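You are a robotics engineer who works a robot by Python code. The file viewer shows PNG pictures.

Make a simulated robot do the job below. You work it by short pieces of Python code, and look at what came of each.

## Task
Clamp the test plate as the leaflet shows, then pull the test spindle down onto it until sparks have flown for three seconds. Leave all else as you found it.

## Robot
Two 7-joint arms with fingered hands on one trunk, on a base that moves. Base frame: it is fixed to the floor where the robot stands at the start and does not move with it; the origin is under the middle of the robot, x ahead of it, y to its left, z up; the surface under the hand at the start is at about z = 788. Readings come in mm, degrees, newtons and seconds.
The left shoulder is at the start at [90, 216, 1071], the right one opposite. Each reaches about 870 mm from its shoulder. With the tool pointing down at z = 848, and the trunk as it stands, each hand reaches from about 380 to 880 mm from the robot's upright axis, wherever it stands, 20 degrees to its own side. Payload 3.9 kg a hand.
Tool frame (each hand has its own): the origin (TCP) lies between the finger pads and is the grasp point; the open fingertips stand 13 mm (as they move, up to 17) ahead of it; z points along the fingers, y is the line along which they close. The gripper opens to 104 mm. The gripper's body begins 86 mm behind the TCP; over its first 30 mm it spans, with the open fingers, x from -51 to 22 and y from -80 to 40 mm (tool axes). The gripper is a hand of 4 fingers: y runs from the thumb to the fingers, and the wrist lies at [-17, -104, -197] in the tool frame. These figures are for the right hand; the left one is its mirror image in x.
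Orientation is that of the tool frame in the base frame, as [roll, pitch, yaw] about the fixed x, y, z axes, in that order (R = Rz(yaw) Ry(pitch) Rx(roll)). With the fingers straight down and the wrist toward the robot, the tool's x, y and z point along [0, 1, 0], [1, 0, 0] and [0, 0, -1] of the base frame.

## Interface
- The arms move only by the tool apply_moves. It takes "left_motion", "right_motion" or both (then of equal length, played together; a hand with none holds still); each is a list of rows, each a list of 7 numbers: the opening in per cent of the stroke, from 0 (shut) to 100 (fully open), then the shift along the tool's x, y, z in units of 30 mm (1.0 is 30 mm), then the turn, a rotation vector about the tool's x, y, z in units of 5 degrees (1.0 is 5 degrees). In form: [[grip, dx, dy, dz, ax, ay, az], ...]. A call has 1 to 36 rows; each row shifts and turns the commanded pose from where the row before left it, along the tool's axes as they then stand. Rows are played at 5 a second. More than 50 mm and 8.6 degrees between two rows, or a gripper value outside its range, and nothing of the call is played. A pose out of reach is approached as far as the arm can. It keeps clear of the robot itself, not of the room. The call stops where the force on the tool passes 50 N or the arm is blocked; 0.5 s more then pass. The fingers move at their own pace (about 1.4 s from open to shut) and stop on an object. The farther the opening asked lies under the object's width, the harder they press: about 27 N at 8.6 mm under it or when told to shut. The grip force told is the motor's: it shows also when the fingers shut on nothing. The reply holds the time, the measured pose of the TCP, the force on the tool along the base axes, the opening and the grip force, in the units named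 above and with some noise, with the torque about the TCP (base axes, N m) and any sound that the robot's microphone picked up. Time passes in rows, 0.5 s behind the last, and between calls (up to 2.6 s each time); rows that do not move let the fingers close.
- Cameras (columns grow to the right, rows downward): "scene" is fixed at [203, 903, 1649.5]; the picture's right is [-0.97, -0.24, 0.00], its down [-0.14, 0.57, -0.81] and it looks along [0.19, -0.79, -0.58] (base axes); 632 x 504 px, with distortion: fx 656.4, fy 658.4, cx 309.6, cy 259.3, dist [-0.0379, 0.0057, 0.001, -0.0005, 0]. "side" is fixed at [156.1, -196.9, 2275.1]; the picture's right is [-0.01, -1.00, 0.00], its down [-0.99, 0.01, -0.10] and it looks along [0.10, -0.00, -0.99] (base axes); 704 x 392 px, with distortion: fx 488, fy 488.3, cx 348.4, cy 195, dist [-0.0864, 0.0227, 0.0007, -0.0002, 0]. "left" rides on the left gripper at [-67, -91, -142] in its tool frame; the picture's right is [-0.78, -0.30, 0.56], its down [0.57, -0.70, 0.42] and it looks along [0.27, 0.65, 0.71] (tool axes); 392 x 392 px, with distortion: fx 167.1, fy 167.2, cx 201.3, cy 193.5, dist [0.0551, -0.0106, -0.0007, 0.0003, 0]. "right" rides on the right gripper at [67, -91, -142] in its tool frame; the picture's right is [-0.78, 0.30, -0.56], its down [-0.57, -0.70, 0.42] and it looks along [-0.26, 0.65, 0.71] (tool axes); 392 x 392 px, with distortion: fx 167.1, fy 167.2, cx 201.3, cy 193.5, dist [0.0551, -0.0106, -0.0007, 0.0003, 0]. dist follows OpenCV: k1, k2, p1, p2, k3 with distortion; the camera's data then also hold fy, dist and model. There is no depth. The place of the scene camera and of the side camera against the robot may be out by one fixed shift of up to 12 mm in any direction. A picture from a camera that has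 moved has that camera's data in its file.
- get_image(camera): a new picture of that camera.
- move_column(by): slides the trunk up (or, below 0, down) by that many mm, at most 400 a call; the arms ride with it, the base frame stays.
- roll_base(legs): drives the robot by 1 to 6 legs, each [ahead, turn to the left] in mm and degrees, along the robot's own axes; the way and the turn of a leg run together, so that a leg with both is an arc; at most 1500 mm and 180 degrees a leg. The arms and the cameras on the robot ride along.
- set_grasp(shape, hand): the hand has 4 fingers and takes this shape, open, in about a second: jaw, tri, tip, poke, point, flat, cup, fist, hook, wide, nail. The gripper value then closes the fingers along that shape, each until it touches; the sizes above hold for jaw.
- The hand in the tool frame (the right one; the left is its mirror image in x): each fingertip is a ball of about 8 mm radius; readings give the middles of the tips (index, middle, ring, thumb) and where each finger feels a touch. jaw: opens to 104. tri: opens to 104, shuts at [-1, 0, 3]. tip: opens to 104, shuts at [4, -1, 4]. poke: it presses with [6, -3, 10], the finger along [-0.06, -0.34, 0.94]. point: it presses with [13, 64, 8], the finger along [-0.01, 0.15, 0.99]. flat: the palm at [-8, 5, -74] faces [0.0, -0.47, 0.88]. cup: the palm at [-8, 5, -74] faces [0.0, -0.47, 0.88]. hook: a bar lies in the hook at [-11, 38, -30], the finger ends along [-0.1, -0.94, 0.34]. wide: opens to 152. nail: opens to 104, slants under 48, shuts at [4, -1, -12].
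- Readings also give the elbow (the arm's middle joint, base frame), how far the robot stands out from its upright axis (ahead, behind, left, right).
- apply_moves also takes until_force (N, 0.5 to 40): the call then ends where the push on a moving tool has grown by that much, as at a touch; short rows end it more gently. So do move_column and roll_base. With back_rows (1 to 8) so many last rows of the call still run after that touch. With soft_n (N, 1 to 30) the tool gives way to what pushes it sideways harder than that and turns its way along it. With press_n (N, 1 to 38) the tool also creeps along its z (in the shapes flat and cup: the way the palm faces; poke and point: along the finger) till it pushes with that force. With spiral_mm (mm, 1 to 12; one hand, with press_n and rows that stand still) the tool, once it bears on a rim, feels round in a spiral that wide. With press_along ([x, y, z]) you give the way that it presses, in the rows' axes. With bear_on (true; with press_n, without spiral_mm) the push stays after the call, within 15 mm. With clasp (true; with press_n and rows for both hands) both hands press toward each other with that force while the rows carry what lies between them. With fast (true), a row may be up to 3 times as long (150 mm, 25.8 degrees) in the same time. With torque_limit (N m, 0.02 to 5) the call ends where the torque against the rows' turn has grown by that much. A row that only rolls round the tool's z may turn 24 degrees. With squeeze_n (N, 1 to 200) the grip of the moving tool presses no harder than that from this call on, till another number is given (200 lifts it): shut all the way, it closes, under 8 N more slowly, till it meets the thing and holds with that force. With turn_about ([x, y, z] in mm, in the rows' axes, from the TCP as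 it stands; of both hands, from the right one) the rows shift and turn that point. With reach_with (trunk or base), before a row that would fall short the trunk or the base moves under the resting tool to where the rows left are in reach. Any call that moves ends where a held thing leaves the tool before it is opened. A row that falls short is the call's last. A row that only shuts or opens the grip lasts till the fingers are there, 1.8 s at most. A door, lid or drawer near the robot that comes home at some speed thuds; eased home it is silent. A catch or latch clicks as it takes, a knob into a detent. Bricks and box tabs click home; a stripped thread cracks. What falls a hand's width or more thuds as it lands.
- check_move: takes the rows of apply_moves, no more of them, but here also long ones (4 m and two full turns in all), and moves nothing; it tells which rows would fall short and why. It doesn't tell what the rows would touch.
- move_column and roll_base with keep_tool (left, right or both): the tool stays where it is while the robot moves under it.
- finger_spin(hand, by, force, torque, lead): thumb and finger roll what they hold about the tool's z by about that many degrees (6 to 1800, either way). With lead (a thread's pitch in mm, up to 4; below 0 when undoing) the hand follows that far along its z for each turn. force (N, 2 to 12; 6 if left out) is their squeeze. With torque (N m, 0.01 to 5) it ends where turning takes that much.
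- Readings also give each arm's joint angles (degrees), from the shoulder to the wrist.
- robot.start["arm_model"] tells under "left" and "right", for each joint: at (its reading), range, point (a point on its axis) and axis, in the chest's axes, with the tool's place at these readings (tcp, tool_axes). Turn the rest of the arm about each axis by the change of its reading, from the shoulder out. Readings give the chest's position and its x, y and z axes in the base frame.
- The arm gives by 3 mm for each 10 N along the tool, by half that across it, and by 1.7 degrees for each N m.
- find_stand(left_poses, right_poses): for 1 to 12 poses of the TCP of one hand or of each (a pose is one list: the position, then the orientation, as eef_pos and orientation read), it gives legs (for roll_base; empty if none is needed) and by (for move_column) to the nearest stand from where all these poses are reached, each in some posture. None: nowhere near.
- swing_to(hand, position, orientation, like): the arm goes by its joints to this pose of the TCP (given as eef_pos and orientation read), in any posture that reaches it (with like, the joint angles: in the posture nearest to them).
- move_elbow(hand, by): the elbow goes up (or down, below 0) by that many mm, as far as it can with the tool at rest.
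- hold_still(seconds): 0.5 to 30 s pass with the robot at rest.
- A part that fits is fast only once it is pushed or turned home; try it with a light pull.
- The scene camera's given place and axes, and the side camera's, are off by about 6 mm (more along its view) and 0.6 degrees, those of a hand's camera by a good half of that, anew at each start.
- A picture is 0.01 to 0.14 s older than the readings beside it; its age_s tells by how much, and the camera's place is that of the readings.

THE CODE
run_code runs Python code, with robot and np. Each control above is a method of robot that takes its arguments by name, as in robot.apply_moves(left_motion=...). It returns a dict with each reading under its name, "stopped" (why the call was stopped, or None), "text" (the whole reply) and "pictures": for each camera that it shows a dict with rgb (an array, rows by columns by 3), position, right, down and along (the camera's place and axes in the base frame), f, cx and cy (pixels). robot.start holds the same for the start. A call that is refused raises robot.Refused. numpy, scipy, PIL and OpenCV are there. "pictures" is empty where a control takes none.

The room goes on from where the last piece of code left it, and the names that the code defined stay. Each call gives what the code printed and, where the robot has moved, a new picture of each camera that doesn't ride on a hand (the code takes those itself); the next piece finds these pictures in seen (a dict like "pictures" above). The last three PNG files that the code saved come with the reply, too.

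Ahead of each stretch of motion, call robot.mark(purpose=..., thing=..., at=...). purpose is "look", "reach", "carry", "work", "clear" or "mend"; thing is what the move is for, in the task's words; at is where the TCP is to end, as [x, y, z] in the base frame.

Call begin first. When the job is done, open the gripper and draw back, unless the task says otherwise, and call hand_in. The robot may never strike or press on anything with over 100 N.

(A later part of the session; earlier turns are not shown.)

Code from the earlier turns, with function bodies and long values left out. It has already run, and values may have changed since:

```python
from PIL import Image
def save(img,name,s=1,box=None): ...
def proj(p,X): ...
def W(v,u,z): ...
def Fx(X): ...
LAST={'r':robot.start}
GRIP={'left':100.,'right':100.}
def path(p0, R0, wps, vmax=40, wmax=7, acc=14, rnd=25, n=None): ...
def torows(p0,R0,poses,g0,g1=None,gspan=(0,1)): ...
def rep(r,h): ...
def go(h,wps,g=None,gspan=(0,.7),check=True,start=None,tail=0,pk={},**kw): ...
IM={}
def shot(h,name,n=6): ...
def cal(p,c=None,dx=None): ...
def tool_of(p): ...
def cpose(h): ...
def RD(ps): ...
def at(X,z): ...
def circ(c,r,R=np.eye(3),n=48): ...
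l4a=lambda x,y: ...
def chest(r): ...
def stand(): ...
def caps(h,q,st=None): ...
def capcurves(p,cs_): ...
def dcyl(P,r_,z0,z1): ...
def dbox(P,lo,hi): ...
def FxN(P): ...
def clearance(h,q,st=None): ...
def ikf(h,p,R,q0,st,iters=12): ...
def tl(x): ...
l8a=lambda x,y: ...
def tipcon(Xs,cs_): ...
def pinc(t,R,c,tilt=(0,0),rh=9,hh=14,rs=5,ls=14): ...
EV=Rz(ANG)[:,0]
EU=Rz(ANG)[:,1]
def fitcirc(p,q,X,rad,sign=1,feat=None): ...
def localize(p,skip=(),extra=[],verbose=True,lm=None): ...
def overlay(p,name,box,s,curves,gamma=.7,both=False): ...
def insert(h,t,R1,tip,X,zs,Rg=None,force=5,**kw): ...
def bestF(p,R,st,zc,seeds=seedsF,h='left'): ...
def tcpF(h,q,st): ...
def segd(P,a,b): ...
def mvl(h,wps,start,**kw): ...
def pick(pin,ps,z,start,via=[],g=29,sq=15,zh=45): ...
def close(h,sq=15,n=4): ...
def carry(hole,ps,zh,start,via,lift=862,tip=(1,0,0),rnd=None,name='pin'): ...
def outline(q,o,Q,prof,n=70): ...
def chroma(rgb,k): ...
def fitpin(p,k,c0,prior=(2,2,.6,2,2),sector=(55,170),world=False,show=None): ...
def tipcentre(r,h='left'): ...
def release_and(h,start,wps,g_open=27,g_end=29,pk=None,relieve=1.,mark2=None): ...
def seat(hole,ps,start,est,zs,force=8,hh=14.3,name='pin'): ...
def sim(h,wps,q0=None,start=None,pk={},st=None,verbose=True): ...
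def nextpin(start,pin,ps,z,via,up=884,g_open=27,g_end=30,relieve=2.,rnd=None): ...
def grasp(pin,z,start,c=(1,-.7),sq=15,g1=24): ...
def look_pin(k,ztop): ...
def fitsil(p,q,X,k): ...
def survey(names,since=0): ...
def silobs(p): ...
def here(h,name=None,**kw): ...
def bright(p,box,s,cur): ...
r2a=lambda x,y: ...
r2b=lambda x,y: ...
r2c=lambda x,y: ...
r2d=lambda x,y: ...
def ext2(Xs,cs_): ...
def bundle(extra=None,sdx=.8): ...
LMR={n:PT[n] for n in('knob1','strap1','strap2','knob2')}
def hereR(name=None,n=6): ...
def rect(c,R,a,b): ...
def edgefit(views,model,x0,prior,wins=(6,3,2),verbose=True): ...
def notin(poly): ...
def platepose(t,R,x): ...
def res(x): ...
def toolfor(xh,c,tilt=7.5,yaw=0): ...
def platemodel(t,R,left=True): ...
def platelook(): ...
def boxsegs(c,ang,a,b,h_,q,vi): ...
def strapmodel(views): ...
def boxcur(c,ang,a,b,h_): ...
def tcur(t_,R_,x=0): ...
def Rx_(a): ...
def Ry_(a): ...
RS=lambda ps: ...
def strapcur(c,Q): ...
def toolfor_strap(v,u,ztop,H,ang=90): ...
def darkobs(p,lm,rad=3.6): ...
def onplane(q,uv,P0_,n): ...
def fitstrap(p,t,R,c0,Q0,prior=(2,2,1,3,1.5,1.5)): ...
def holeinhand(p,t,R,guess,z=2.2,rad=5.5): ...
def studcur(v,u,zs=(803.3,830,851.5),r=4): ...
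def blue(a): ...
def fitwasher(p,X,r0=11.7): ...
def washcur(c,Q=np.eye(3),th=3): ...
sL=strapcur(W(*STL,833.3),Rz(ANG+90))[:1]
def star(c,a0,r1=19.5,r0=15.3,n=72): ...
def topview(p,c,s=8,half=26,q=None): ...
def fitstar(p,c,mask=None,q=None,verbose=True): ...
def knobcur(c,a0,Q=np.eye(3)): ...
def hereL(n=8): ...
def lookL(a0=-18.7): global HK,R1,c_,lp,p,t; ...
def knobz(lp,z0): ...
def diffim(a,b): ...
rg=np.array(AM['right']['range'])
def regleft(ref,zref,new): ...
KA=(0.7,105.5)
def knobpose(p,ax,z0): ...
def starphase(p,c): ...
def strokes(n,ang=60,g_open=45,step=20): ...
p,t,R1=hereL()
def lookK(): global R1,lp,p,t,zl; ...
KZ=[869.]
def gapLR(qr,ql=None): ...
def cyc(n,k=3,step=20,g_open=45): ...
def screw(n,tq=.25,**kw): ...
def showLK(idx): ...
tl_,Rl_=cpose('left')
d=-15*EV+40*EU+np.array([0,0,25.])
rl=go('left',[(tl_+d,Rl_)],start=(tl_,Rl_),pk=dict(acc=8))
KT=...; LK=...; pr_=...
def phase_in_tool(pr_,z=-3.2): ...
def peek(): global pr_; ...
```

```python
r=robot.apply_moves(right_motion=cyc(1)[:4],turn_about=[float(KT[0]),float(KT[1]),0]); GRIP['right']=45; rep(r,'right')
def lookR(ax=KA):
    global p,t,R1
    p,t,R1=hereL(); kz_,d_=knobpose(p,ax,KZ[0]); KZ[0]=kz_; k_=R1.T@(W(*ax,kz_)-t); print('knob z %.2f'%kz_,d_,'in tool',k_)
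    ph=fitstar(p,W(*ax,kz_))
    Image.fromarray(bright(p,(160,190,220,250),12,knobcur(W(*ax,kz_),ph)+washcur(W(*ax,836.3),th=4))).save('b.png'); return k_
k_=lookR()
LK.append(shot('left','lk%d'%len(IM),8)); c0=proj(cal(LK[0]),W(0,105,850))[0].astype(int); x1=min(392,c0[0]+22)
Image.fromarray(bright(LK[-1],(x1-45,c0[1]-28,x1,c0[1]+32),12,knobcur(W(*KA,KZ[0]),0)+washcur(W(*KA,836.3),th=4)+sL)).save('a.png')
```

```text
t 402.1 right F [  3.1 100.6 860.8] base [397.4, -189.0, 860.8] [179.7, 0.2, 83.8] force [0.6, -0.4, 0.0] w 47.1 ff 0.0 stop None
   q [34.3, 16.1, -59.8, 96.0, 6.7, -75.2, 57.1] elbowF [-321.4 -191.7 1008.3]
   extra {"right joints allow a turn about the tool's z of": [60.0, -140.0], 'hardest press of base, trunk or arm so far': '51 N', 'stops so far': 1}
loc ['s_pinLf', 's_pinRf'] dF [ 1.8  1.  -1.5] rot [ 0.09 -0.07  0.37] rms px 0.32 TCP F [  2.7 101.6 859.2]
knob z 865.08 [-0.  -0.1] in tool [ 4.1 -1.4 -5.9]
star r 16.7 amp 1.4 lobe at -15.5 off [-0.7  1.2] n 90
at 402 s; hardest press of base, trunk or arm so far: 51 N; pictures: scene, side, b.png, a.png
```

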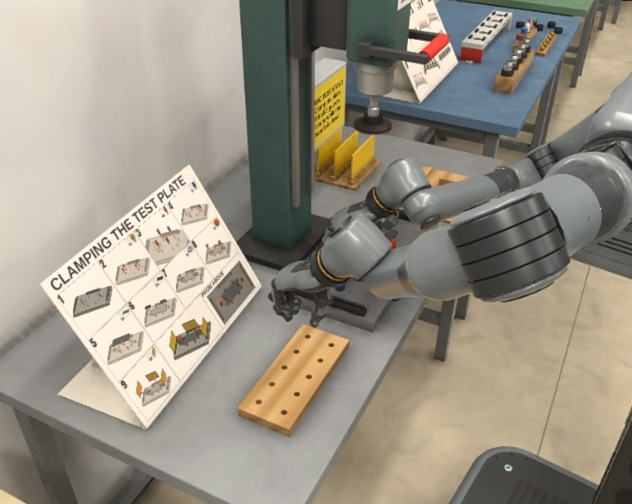

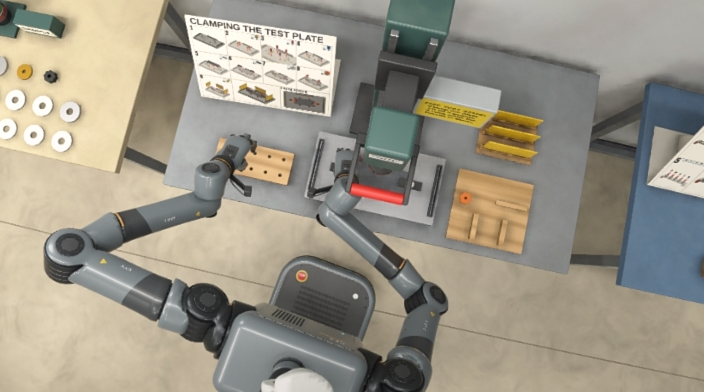

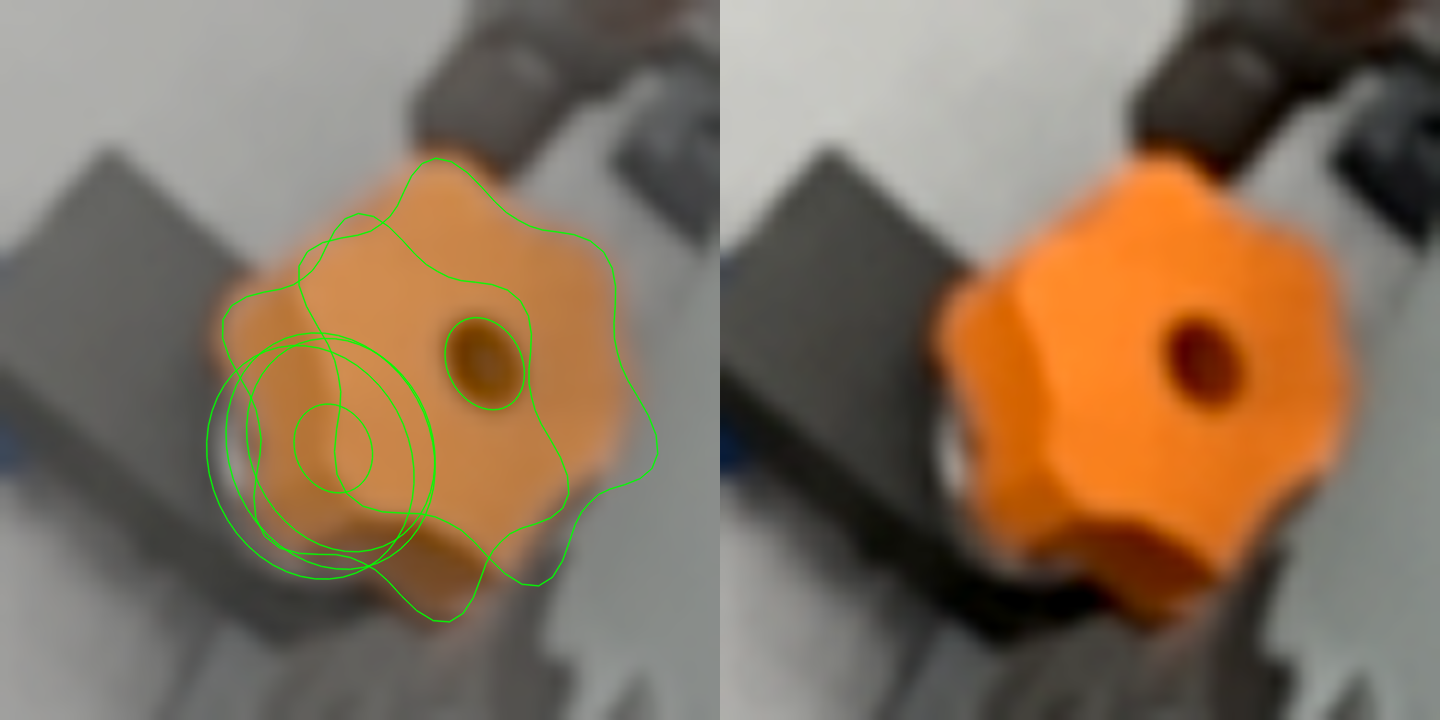

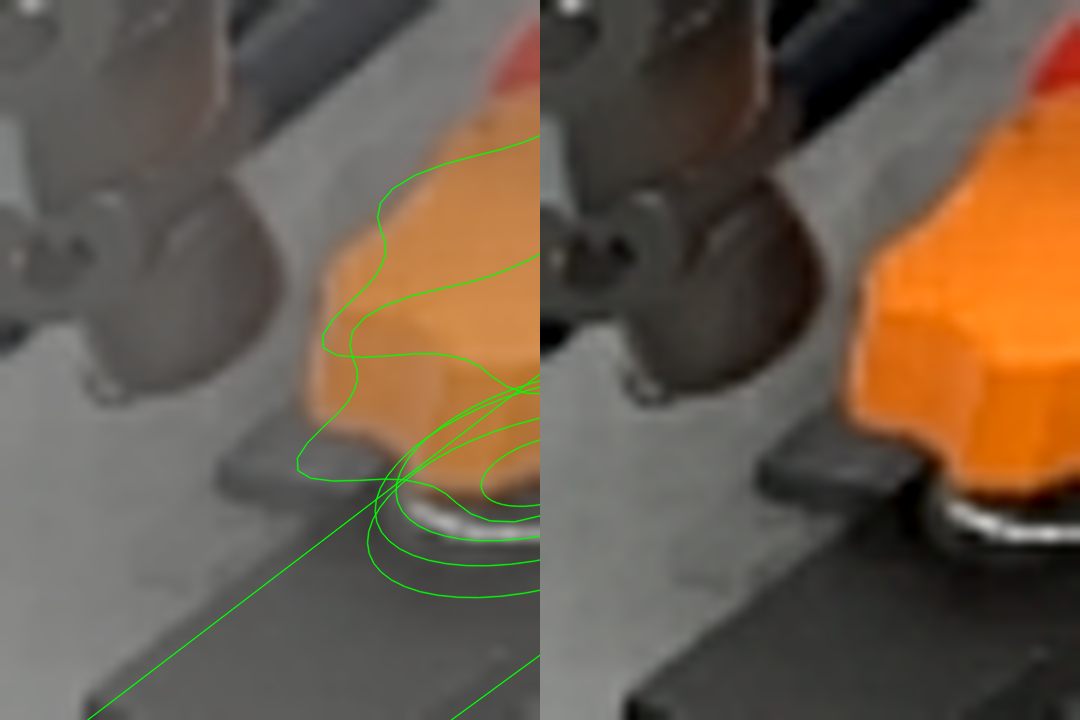

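```python
def turns(n,k=3,step=22,g_open=43,dz=.22,first=None):
    rows=[]
    for i in range(n):
        rows+=[[0,0,0,0,0,0,0]]+[[0,0,0,0,0,0,step/5]]*k+[[g_open,0,0,0,0,0,0]]+[[g_open,0,0,0,0,0,-step/5]]*k
    return rows
TA=[4.0,-1.4,0]
rows=[[43,0,0,-2.2/30,0,0,-3.5/5]]+turns(4)
r=robot.apply_moves(right_motion=rows,torque_limit=.2,squeeze_n=16,turn_about=TA); rep(r,'right'); print(r['right_fingertips'],'torque',r['right_wrist_torque'])
if r['stopped'] is None:
    GRIP['right']=43; k_=lookR()
```

```text
t 416.2 right F [  2.  100.5 863.2] base [396.3, -188.8, 863.2] [179.5, 0.1, 87.4] force [-0.3, 0.6, -0.3] w 44.5 ff 0.0 stop None
   q [44.2, 24.7, -69.9, 98.9, 15.7, -70.0, 65.0] elbowF [-289.4 -230.3 1054.3]
   extra {"right joints allow a turn about the tool's z of": [80.0, -140.0], 'hardest press of base, trunk or arm so far': '51 N', 'stops so far': 1}
[[8.9, 28.3, 4.0], [-11.2, -3.1, -46.0], [-29.8, -6.4, -54.0], [-0.4, -31.3, 3.0]] torque [-0.01, -0.03, -0.02]
loc ['s_pinLf', 's_pinRf'] dF [ 0.1  1.4 -1.2] rot [ 0.03 -0.04  0.38] rms px 0.37 TCP F [  2.3 101.9 860.4]
knob z 864.22 [-0.1 -0.2] in tool [ 3.8 -0.8 -3.8]
star r 16.6 amp 1.6 lobe at 27.1 off [-0.8  0.6] n 80
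at 416 s; hardest press of base, trunk or arm so far: 51 N; pictures: scene, side, b.png
```

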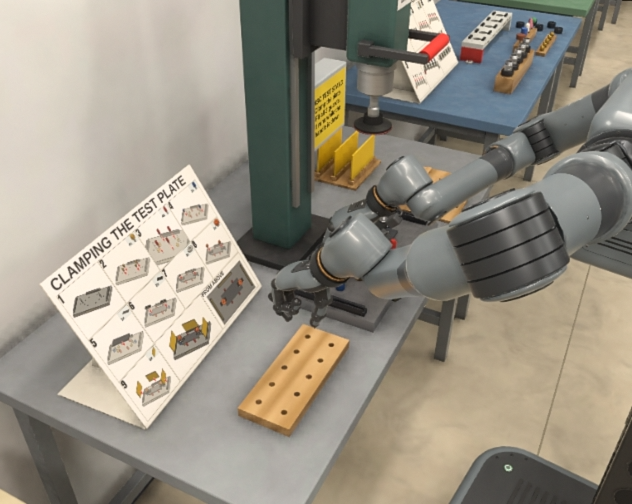

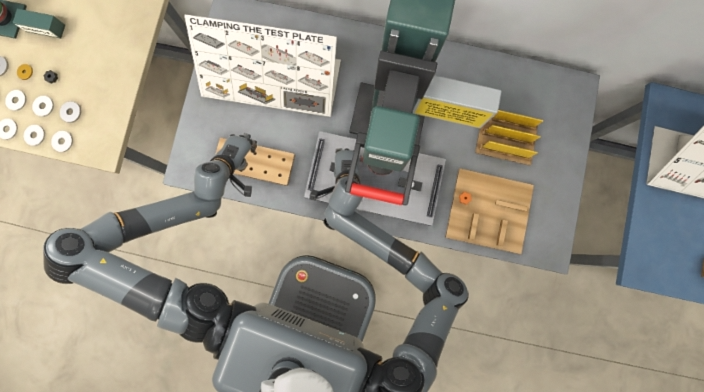

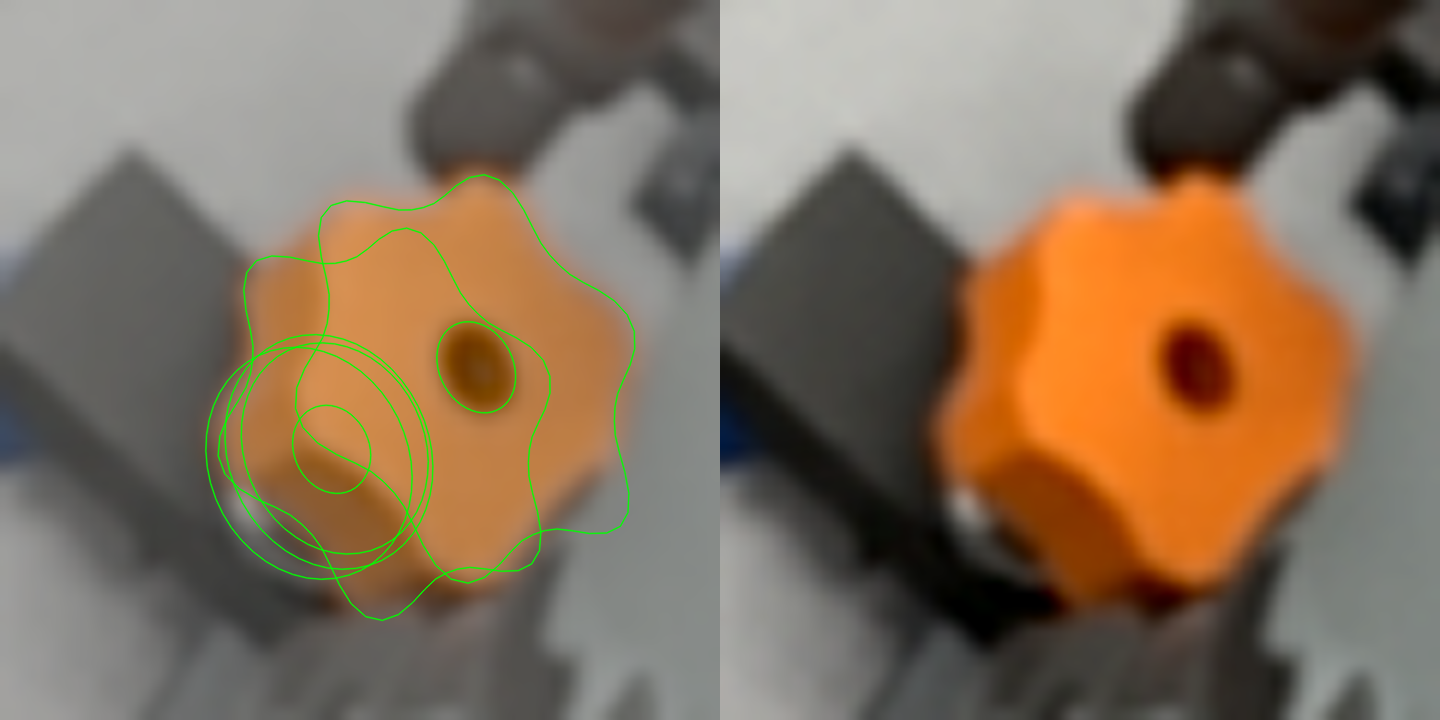

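```python
c=clearance('right',np.array(LAST['r']['right_joint angles'])); print(c)
if c[0]>=30:
    rows=[[43,0,0,.5/30,0,0,0]]+turns(4)
    r=robot.apply_moves(right_motion=rows,torque_limit=.2,squeeze_n=16,turn_about=TA); rep(r,'right'); print(r['right_fingertips'],'torque',r['right_wrist_torque'])
    print(clearance('right',np.array(r['right_joint angles'])))
    if r['stopped'] is None: k_=lookR()
    else: peek()
```

```text
(41, 'disc')
t 430.0 right F [  1.5 101.4 860.9] base [396.1, -187.8, 860.9] [179.7, 0.1, 87.4] force [0.0, 0.9, 0.2] w 45.2 ff 0.1 stop None
   q [45.3, 25.3, -70.8, 98.9, 16.5, -69.9, 66.1] elbowF [-285.5 -231.6 1056.2]
   extra {"right joints allow a turn about the tool's z of": [80.0, -140.0], 'hardest press of base, trunk or arm so far': '51 N', 'stops so far': 1}
[[8.9, 28.3, 4.0], [-11.2, -3.1, -46.0], [-29.8, -6.4, -54.0], [-0.4, -31.3, 3.0]] torque [-0.02, 0.0, 0.02]
(40, 'disc')
loc ['s_pinLf', 's_pinRf'] dF [ 0.4  0.3 -0.6] rot [ 0.01 -0.02  0.38] rms px 0.32 TCP F [  2.9 101.5 859.8]
knob z 863.88 [-0.1 -0.2] in tool [ 4.4 -1.4 -4.1]
star r 16.6 amp 1.6 lobe at 26.4 off [-0.8  0.7] n 90
at 430 s; hardest press of base, trunk or arm so far: 51 N; pictures: scene, side, b.png
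```

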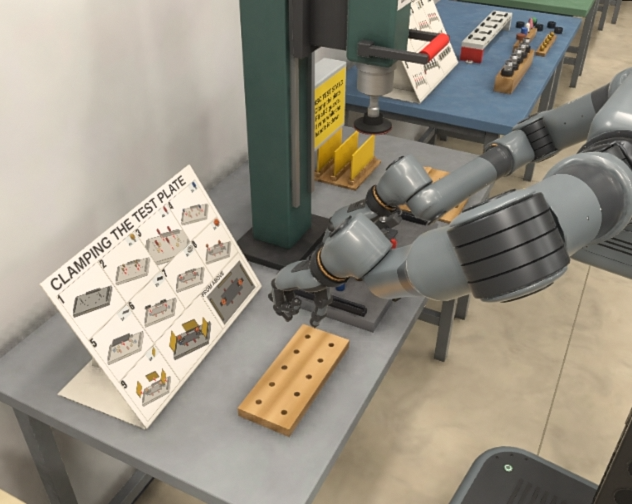

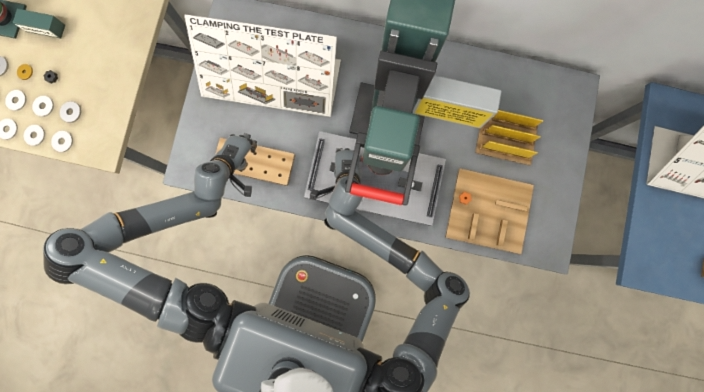

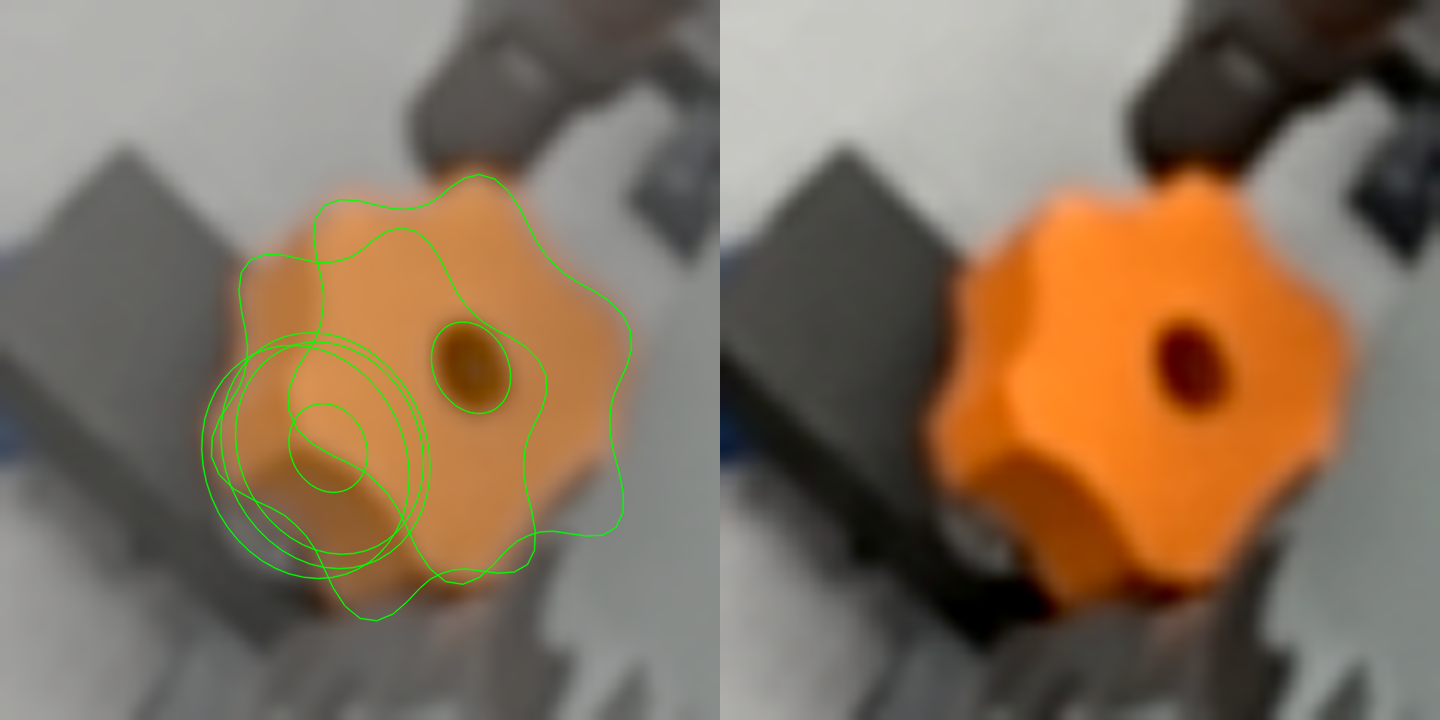

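```python
rows=[[0,0,0,0,0,0,0]]*2+[[0,0,0,0,0,0,8/5]]*5+[[0,0,0,0,0,0,0]]*2
r=robot.apply_moves(right_motion=rows,torque_limit=.35,squeeze_n=25,turn_about=TA); GRIP['right']=0; rep(r,'right'); print(r['right_fingertips'],'torque',r['right_wrist_torque'])
peek()
```

```text
t 433.0 right F [  0.3  99.4 861.5] base [394.4, -189.5, 861.5] [179.5, -0.5, 50.3] force [1.0, -1.0, 0.6] w 27.8 ff 25.3 stop stopped in row 8 (right hand): the torque grew by the amount asked; the commanded pose is now the measured one
   q [43.0, 11.5, -68.2, 89.1, 6.1, -94.1, 94.1] elbowF [-288.4 -166.7 1034.4]
   extra {'right_touch': [[7.4, 16.8, 4.0], None, None, [-2.5, -19.1, 1.6]], "right joints allow a turn about the tool's z of": [50.0, -180.0], 'hardest press of base, trunk or arm so far': '51 N', 'stops so far': 1, 'stopped in row 8 (right hand)': 'the torque grew by the amount asked; the commanded pose is now the measured one'}
[[9.7, 21.6, 4.9], [-11.4, -2.4, -56.1], [-29.7, -4.5, -64.9], [-5.2, -23.5, 2.0]] torque [-0.02, -0.05, 0.36]
hole [ 3.9 -0.8 -3.2] psi -26.2 lobe 16.0 notch in tool 12.2
at 433 s; hardest press of base, trunk or arm so far: 51 N; pictures: scene, side, a.png
```

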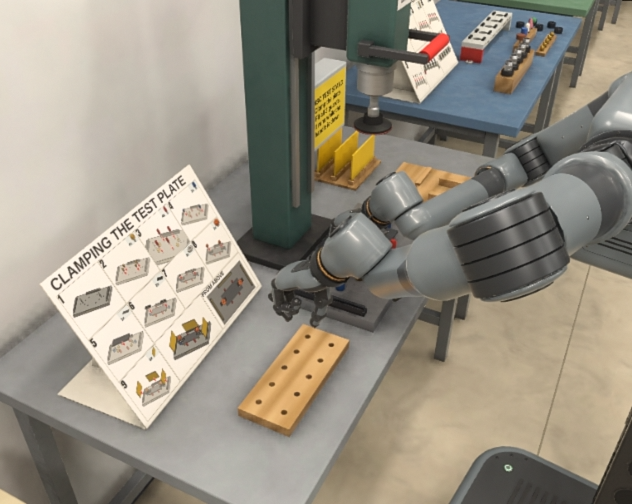

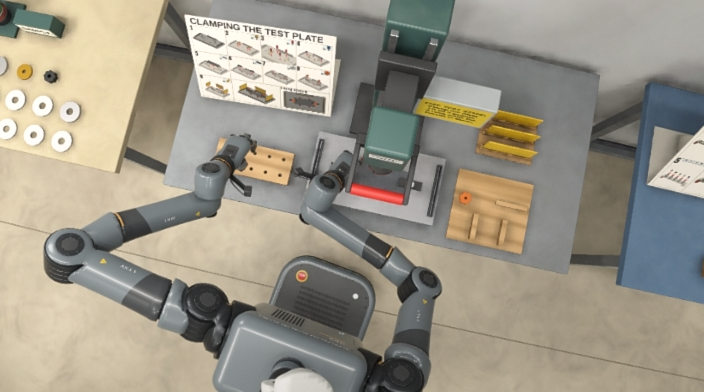

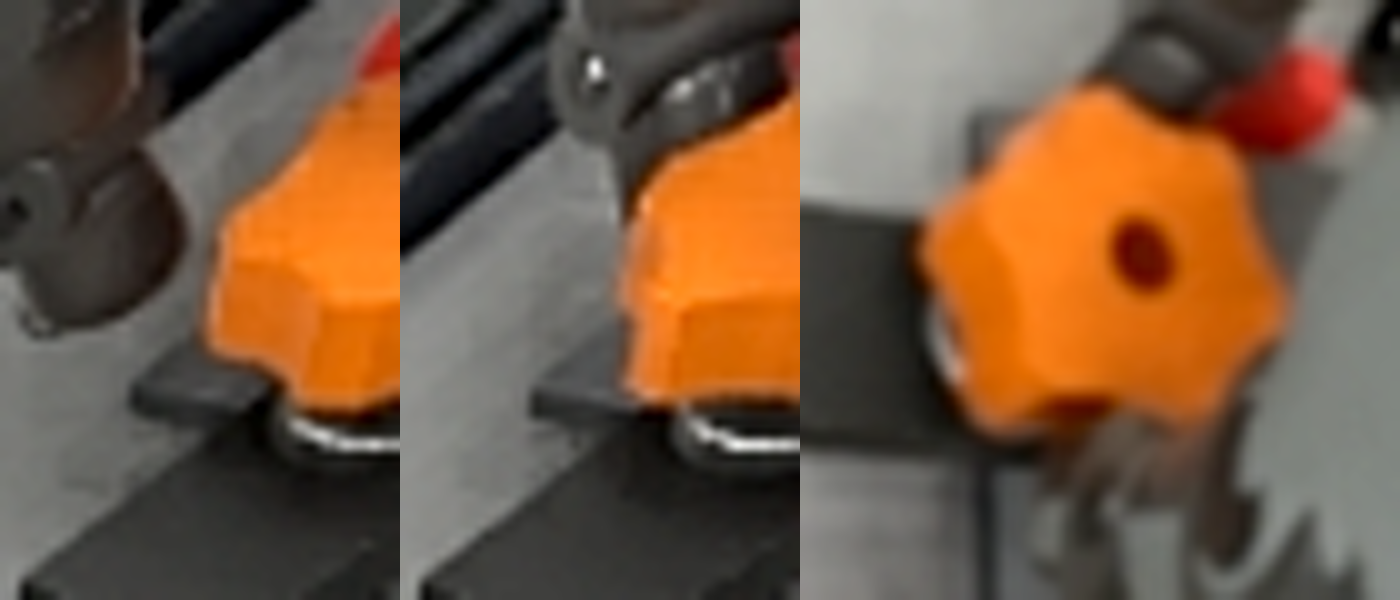

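```python
rows=[[0,0,0,0,0,0,0]]+[[0,0,0,0,0,0,4/5]]*6+[[0,0,0,0,0,0,0]]*1
r=robot.apply_moves(right_motion=rows,torque_limit=.22,squeeze_n=40,turn_about=TA); rep(r,'right'); print(r['right_fingertips'],'torque',r['right_wrist_torque'])
peek(); save(pr_,'b.png',2.5)
```

```text
t 435.3 right F [ -5.1  97.8 861.4] base [388.8, -189.8, 861.4] [179.8, -0.3, 26.4] force [-10.8, -7.1, 1.8] w 28.4 ff 26.8 stop None
   q [42.9, 0.9, -63.6, 77.5, 3.6, -107.0, 109.4] elbowF [-287.3 -110.2 1029.6]
   extra {'right_touch': [[8.4, 15.4, 2.9], None, None, [1.4, -19.4, 2.5]], "right joints allow a turn about the tool's z of": [20.0, -200.0], 'hardest press of base, trunk or arm so far': '51 N', 'stops so far': 1}
[[9.4, 20.2, 3.3], [-11.4, -2.4, -56.1], [-29.7, -4.5, -64.9], [-1.5, -23.8, 2.4]] torque [-0.04, 0.02, 0.35]
hole [ 8.1 -1.9 -3.2] psi -50.3 lobe 6.3 notch in tool 26.6
at 435 s; hardest press of base, trunk or arm so far: 51 N; pictures: scene, side, a.png, b.png
```

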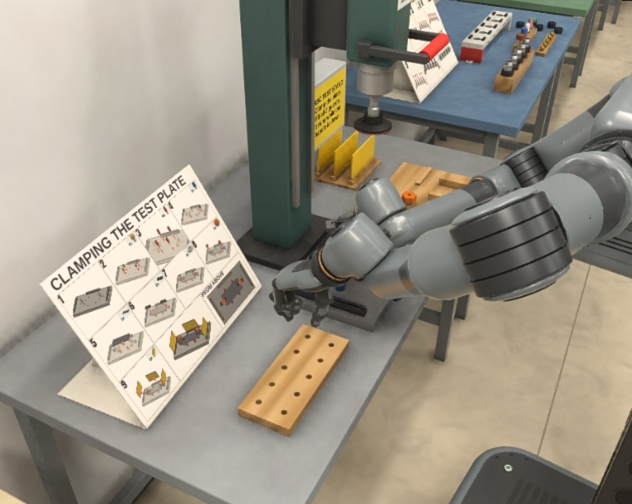

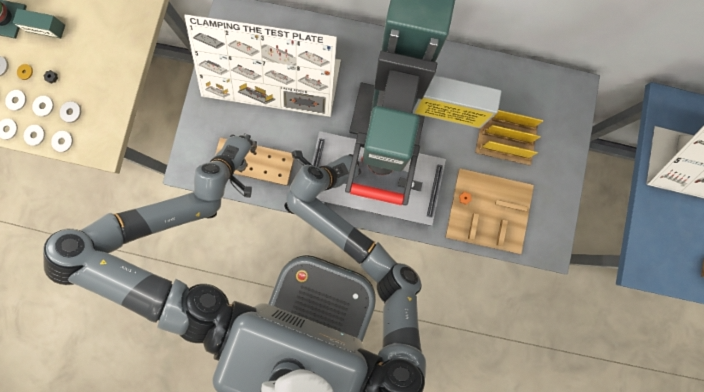

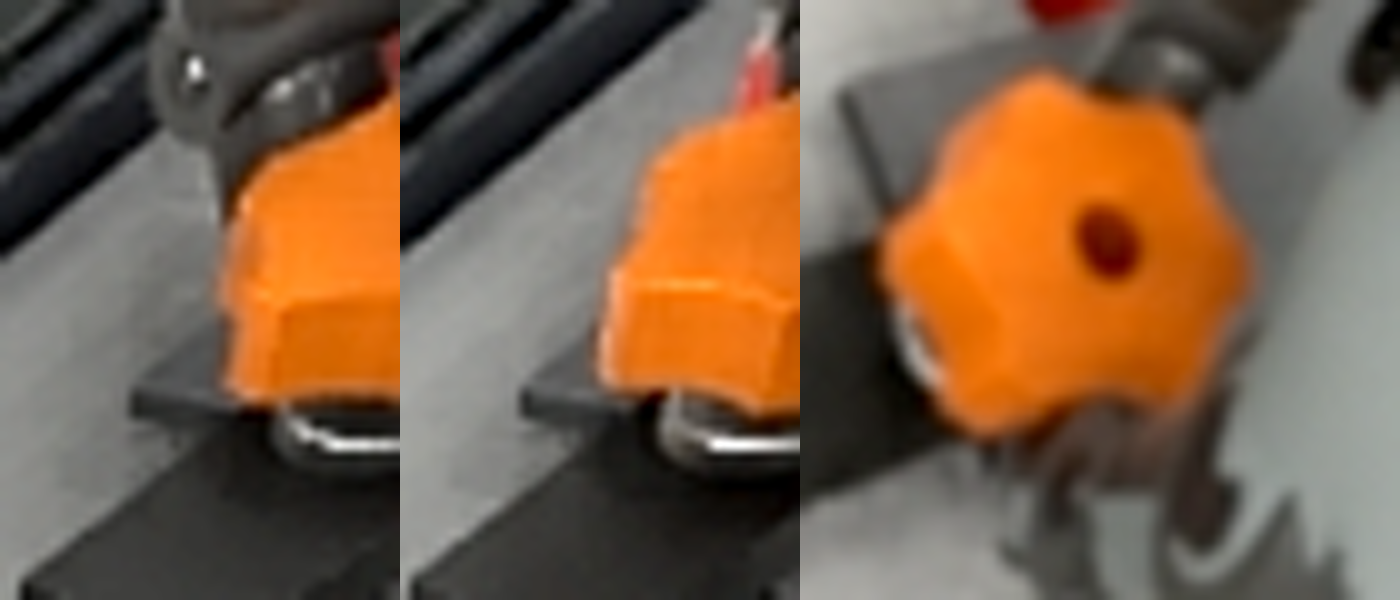

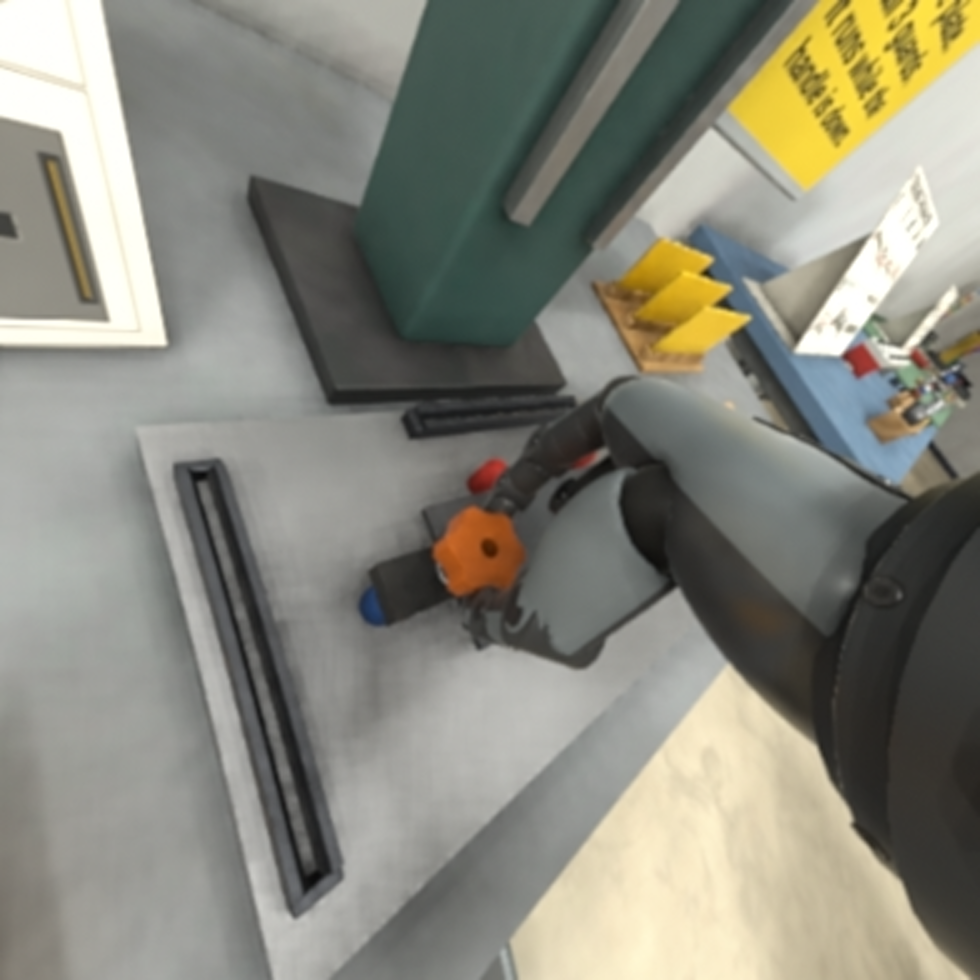

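```python
t,R1=cpose('right')
K1=LMR['knob1'].copy(); Rk=RD(-10); PK=np.array([4.3,-1.2,3.2]); gk=K1-[0,0,6.8]-Rk@PK
robot.mark(purpose='reach',thing='second star knob',at=list(map(float,gk)))
t1=t+R1@[3,0,0]
rows=torows(t,R1,[(t1,R1)],47)+[[47,0,0,0,0,0,0]]*1
wps=[(at(t1,890),R1),(W(-35,20,886),RD(-15)),(W(-25,-150,882),Rk),(at(gk,862)+10*EU,Rk),(at(gk,836),Rk)]
pk=dict(acc=8,rnd=[10,45,45,20])
qk=sim('right',wps,start=(t1,R1),pk=pk)
ps_=path(t1,R1,wps,**pk); print([list(map(int,Fx(a[0]).round())) for a in ps_[:7]])
rows+=torows(t1,R1,ps_,47); print(len(rows))
r=robot.apply_moves(right_motion=rows); GRIP['right']=47; rep(r,'right')
p,t,R1=hereR(n=8); fitstar(p,K1)
Image.fromarray(bright(p,(140,170,240,270),8,[star(K1,21.5),circ(K1,4.2)])).save('a.png')
q0=sim('right',[(W(0,-200,890),RD(0)),(W(0,-109,866),RD(0))]); st=stand()
for sgn,lim in((1,181),(-1,-51)):
    q=q0.copy()
    for ps in range(0,lim,sgn*5):
        R=RD(ps); P_=W(0.6,-105,866)-R@[4,-1,0]; q,e=ikf('right',P_,R,q,st)
        if ps%15==0 or ps<0: print(ps,clearance('right',q,st),'err %.1f'%e,q.round(),'margin %.0f'%np.minimum(q-rg[:,0],rg[:,1]-q).min())
```

```text
clear (51, 'disc') at [-32.8 -16.8 885.1] end (181, 'sign') ikerr 0.0 min|q6| 49 maxdq 7 margin 5 [ 21.1  63.5 -46.6 103.1  28.6 -48.7  56.6]
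[[-4, 100, 865], [-4, 100, 877], [-6, 96, 890], [-10, 85, 889], [-15, 71, 889], [-21, 56, 888], [-27, 41, 887]]
21
t 439.8 right F [   0.5 -282.   837.7] base [305.6, -560.4, 837.7] [179.8, -0.3, 65.8] force [0.1, 0.5, 0.3] w 49.7 ff 0.1 stop None
   q [20.9, 63.4, -46.5, 103.6, 28.0, -49.1, 57.8] elbowF [-432.8 -387.8 1109. ]
   extra {"right joints allow a turn about the tool's z of": [140.0, -140.0], 'hardest press of base, trunk or arm so far': '51 N', 'stops so far': 1}
loc ['knob1'] dF [-1.1  0.1 -0.3] rot [0.   0.01 0.  ] rms px 0.04 TCP F [  -0.1 -281.5  836.9]
star r 17.0 amp 1.4 lobe at 21.5 off [-0.1  0.4] n 90
clear (90, 'disc') at [  -0. -109.  866.] end (90, 'disc') ikerr 0.0 min|q6| 50 maxdq 4 margin 30 [ 29.7  50.7 -54.9 112.1  21.1 -63.8  60. ]
0 (89, 'disc') err 0.0 [ 30.  51. -55. 112.  21. -64.  60.] margin 32
15 (107, 'disc') err 0.0 [ 32.  55. -56. 112.  32. -53.  45.] margin 32
30 (117, 'disc') err 0.0 [ 37.  59. -59. 110.  47. -45.  25.] margin 34
45 (110, 'disc') err 0.0 [ 43.  61. -62. 107.  66. -41.   1.] margin 37
60 (95, 'disc') err 0.0 [ 47.  59. -62. 101.  86. -44. -25.] margin 43
75 (85, 'disc') err 0.0 [ 50.  56. -60.  94.  98. -53. -48.] margin 50
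90 (79, 'disc') err 0.0 [ 52.  51. -59.  86. 105. -64. -65.] margin 51
105 (65, 'sign') err 0.0 [ 55.  45. -59.  77. 108. -75. -80.] margin 40
120 (43, 'sign') err 0.0 [ 59.  40. -60.  70. 108. -85. -94.] margin 30
135 (25, 'sign') err 0.0 [  62.   35.  -62.   63.  108.  -93. -107.] margin 22
150 (12, 'sign') err 0.0 [  66.   30.  -66.   57.  106. -100. -120.] margin 15
165 (6, 'sign') err 0.0 [  68.   27.  -70.   54.  103. -105. -132.] margin 10
180 (-2, 'col') err 0.0 [  71.   25.  -74.   55.  101. -107. -144.] margin 8
0 (89, 'disc') err 0.0 [ 30.  51. -55. 112.  21. -64.  60.] margin 32
-5 (83, 'disc') err 0.0 [ 30.  49. -55. 112.  19. -67.  64.] margin 32
-10 (77, 'disc') err 0.0 [ 29.  47. -55. 111.  16. -71.  69.] margin 33
-15 (70, 'disc') err 0.0 [ 29.  45. -55. 111.  14. -75.  73.] margin 33
-20 (63, 'disc') err 0.0 [ 29.  43. -55. 110.  13. -79.  77.] margin 34
-25 (56, 'disc') err 0.0 [ 30.  41. -55. 109.  11. -83.  81.] margin 32
-30 (49, 'disc') err 0.0 [ 30.  40. -54. 108.  10. -86.  84.] margin 29
-35 (42, 'disc') err 0.0 [ 30.  38. -54. 107.   9. -90.  88.] margin 25
-40 (35, 'disc') err 0.0 [ 30.  35. -54. 105.   8. -94.  91.] margin 21
-45 (28, 'disc') err 0.0 [ 31.  33. -54. 104.   7. -97.  95.] margin 18
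-50 (22, 'disc') err 0.0 [  31.   31.  -53.  102.    7. -100.   98.] margin 15
at 440 s; hardest press of base, trunk or arm so far: 51 N; pictures: scene, side, a.png
```

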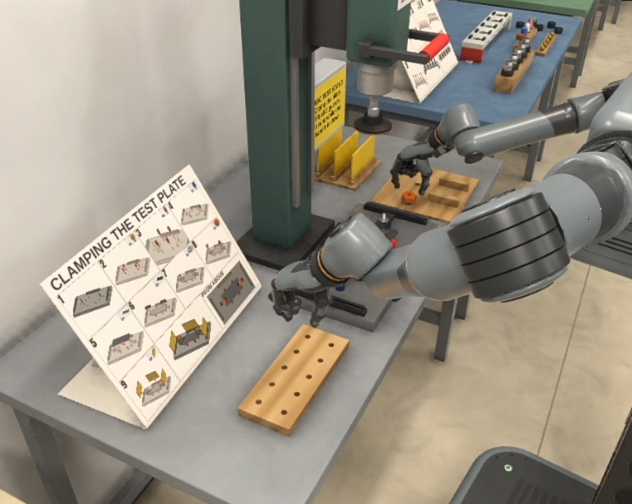

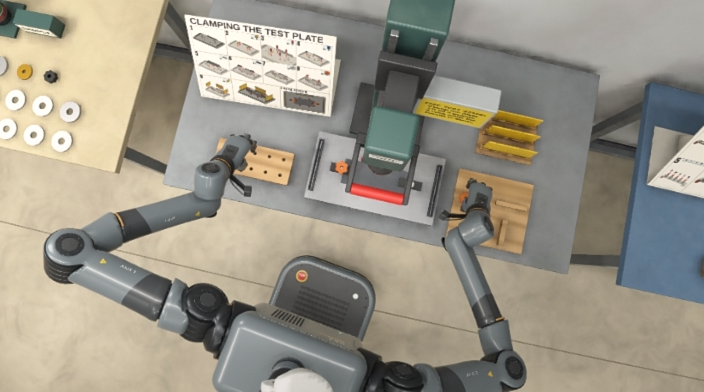

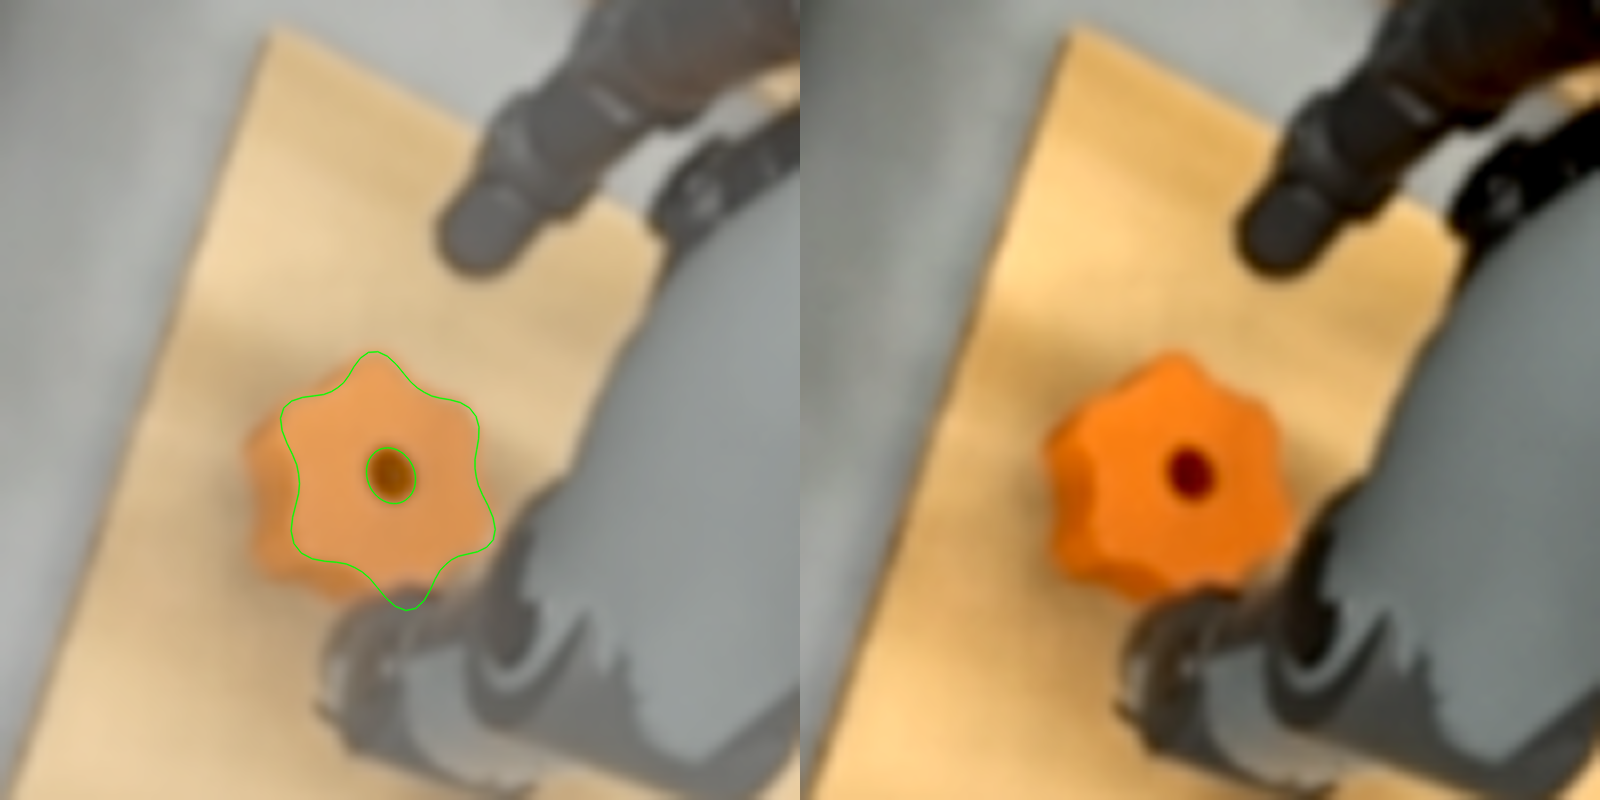

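```python
Rk=RD(-19); gk=K1-[0,0,6.8]-Rk@PK
r=robot.apply_moves(right_motion=torows(t,R1,path(t,R1,[(at(gk,822),Rk),(gk,Rk)],acc=5,rnd=8),47,43,(0,.3)),squeeze_n=12); GRIP['right']=43; rep(r,'right'); print(r['right_fingertips'])
p,t,R1=hereR(n=8); k_=R1.T@(K1-t); print('knob top in tool',k_)
Image.fromarray(bright(p,(150,170,250,270),8,[star(K1,21.5),circ(K1,4.2)])).save('a.png')
```

```text
t 441.6 right F [   1.3 -285.9  810. ] base [305.4, -564.4, 810.0] [-179.8, 0.0, 58.0] force [-0.9, -0.4, -0.4] w 44.4 ff 0.0 stop None
   q [20.3, 58.7, -47.7, 99.2, 21.2, -52.2, 66.1] elbowF [-427.7 -374.1 1089. ]
   extra {"right joints allow a turn about the tool's z of": [140.0, -40.0], 'hardest press of base, trunk or arm so far': '51 N', 'stops so far': 1}
[[8.3, 29.4, 3.8], [-11.4, -4.2, -46.2], [-30.0, -6.5, -53.8], [0.6, -30.7, 3.2]]
loc ['knob1'] dF [ 0.   0.4 -0.1] rot [-0.  0. -0.] rms px 0.02 TCP F [  -0.  -285.9  808.1]
knob top in tool [ 4.5 -2.5 -4.3]
at 442 s; hardest press of base, trunk or arm so far: 51 N; pictures: scene, side, a.png
```

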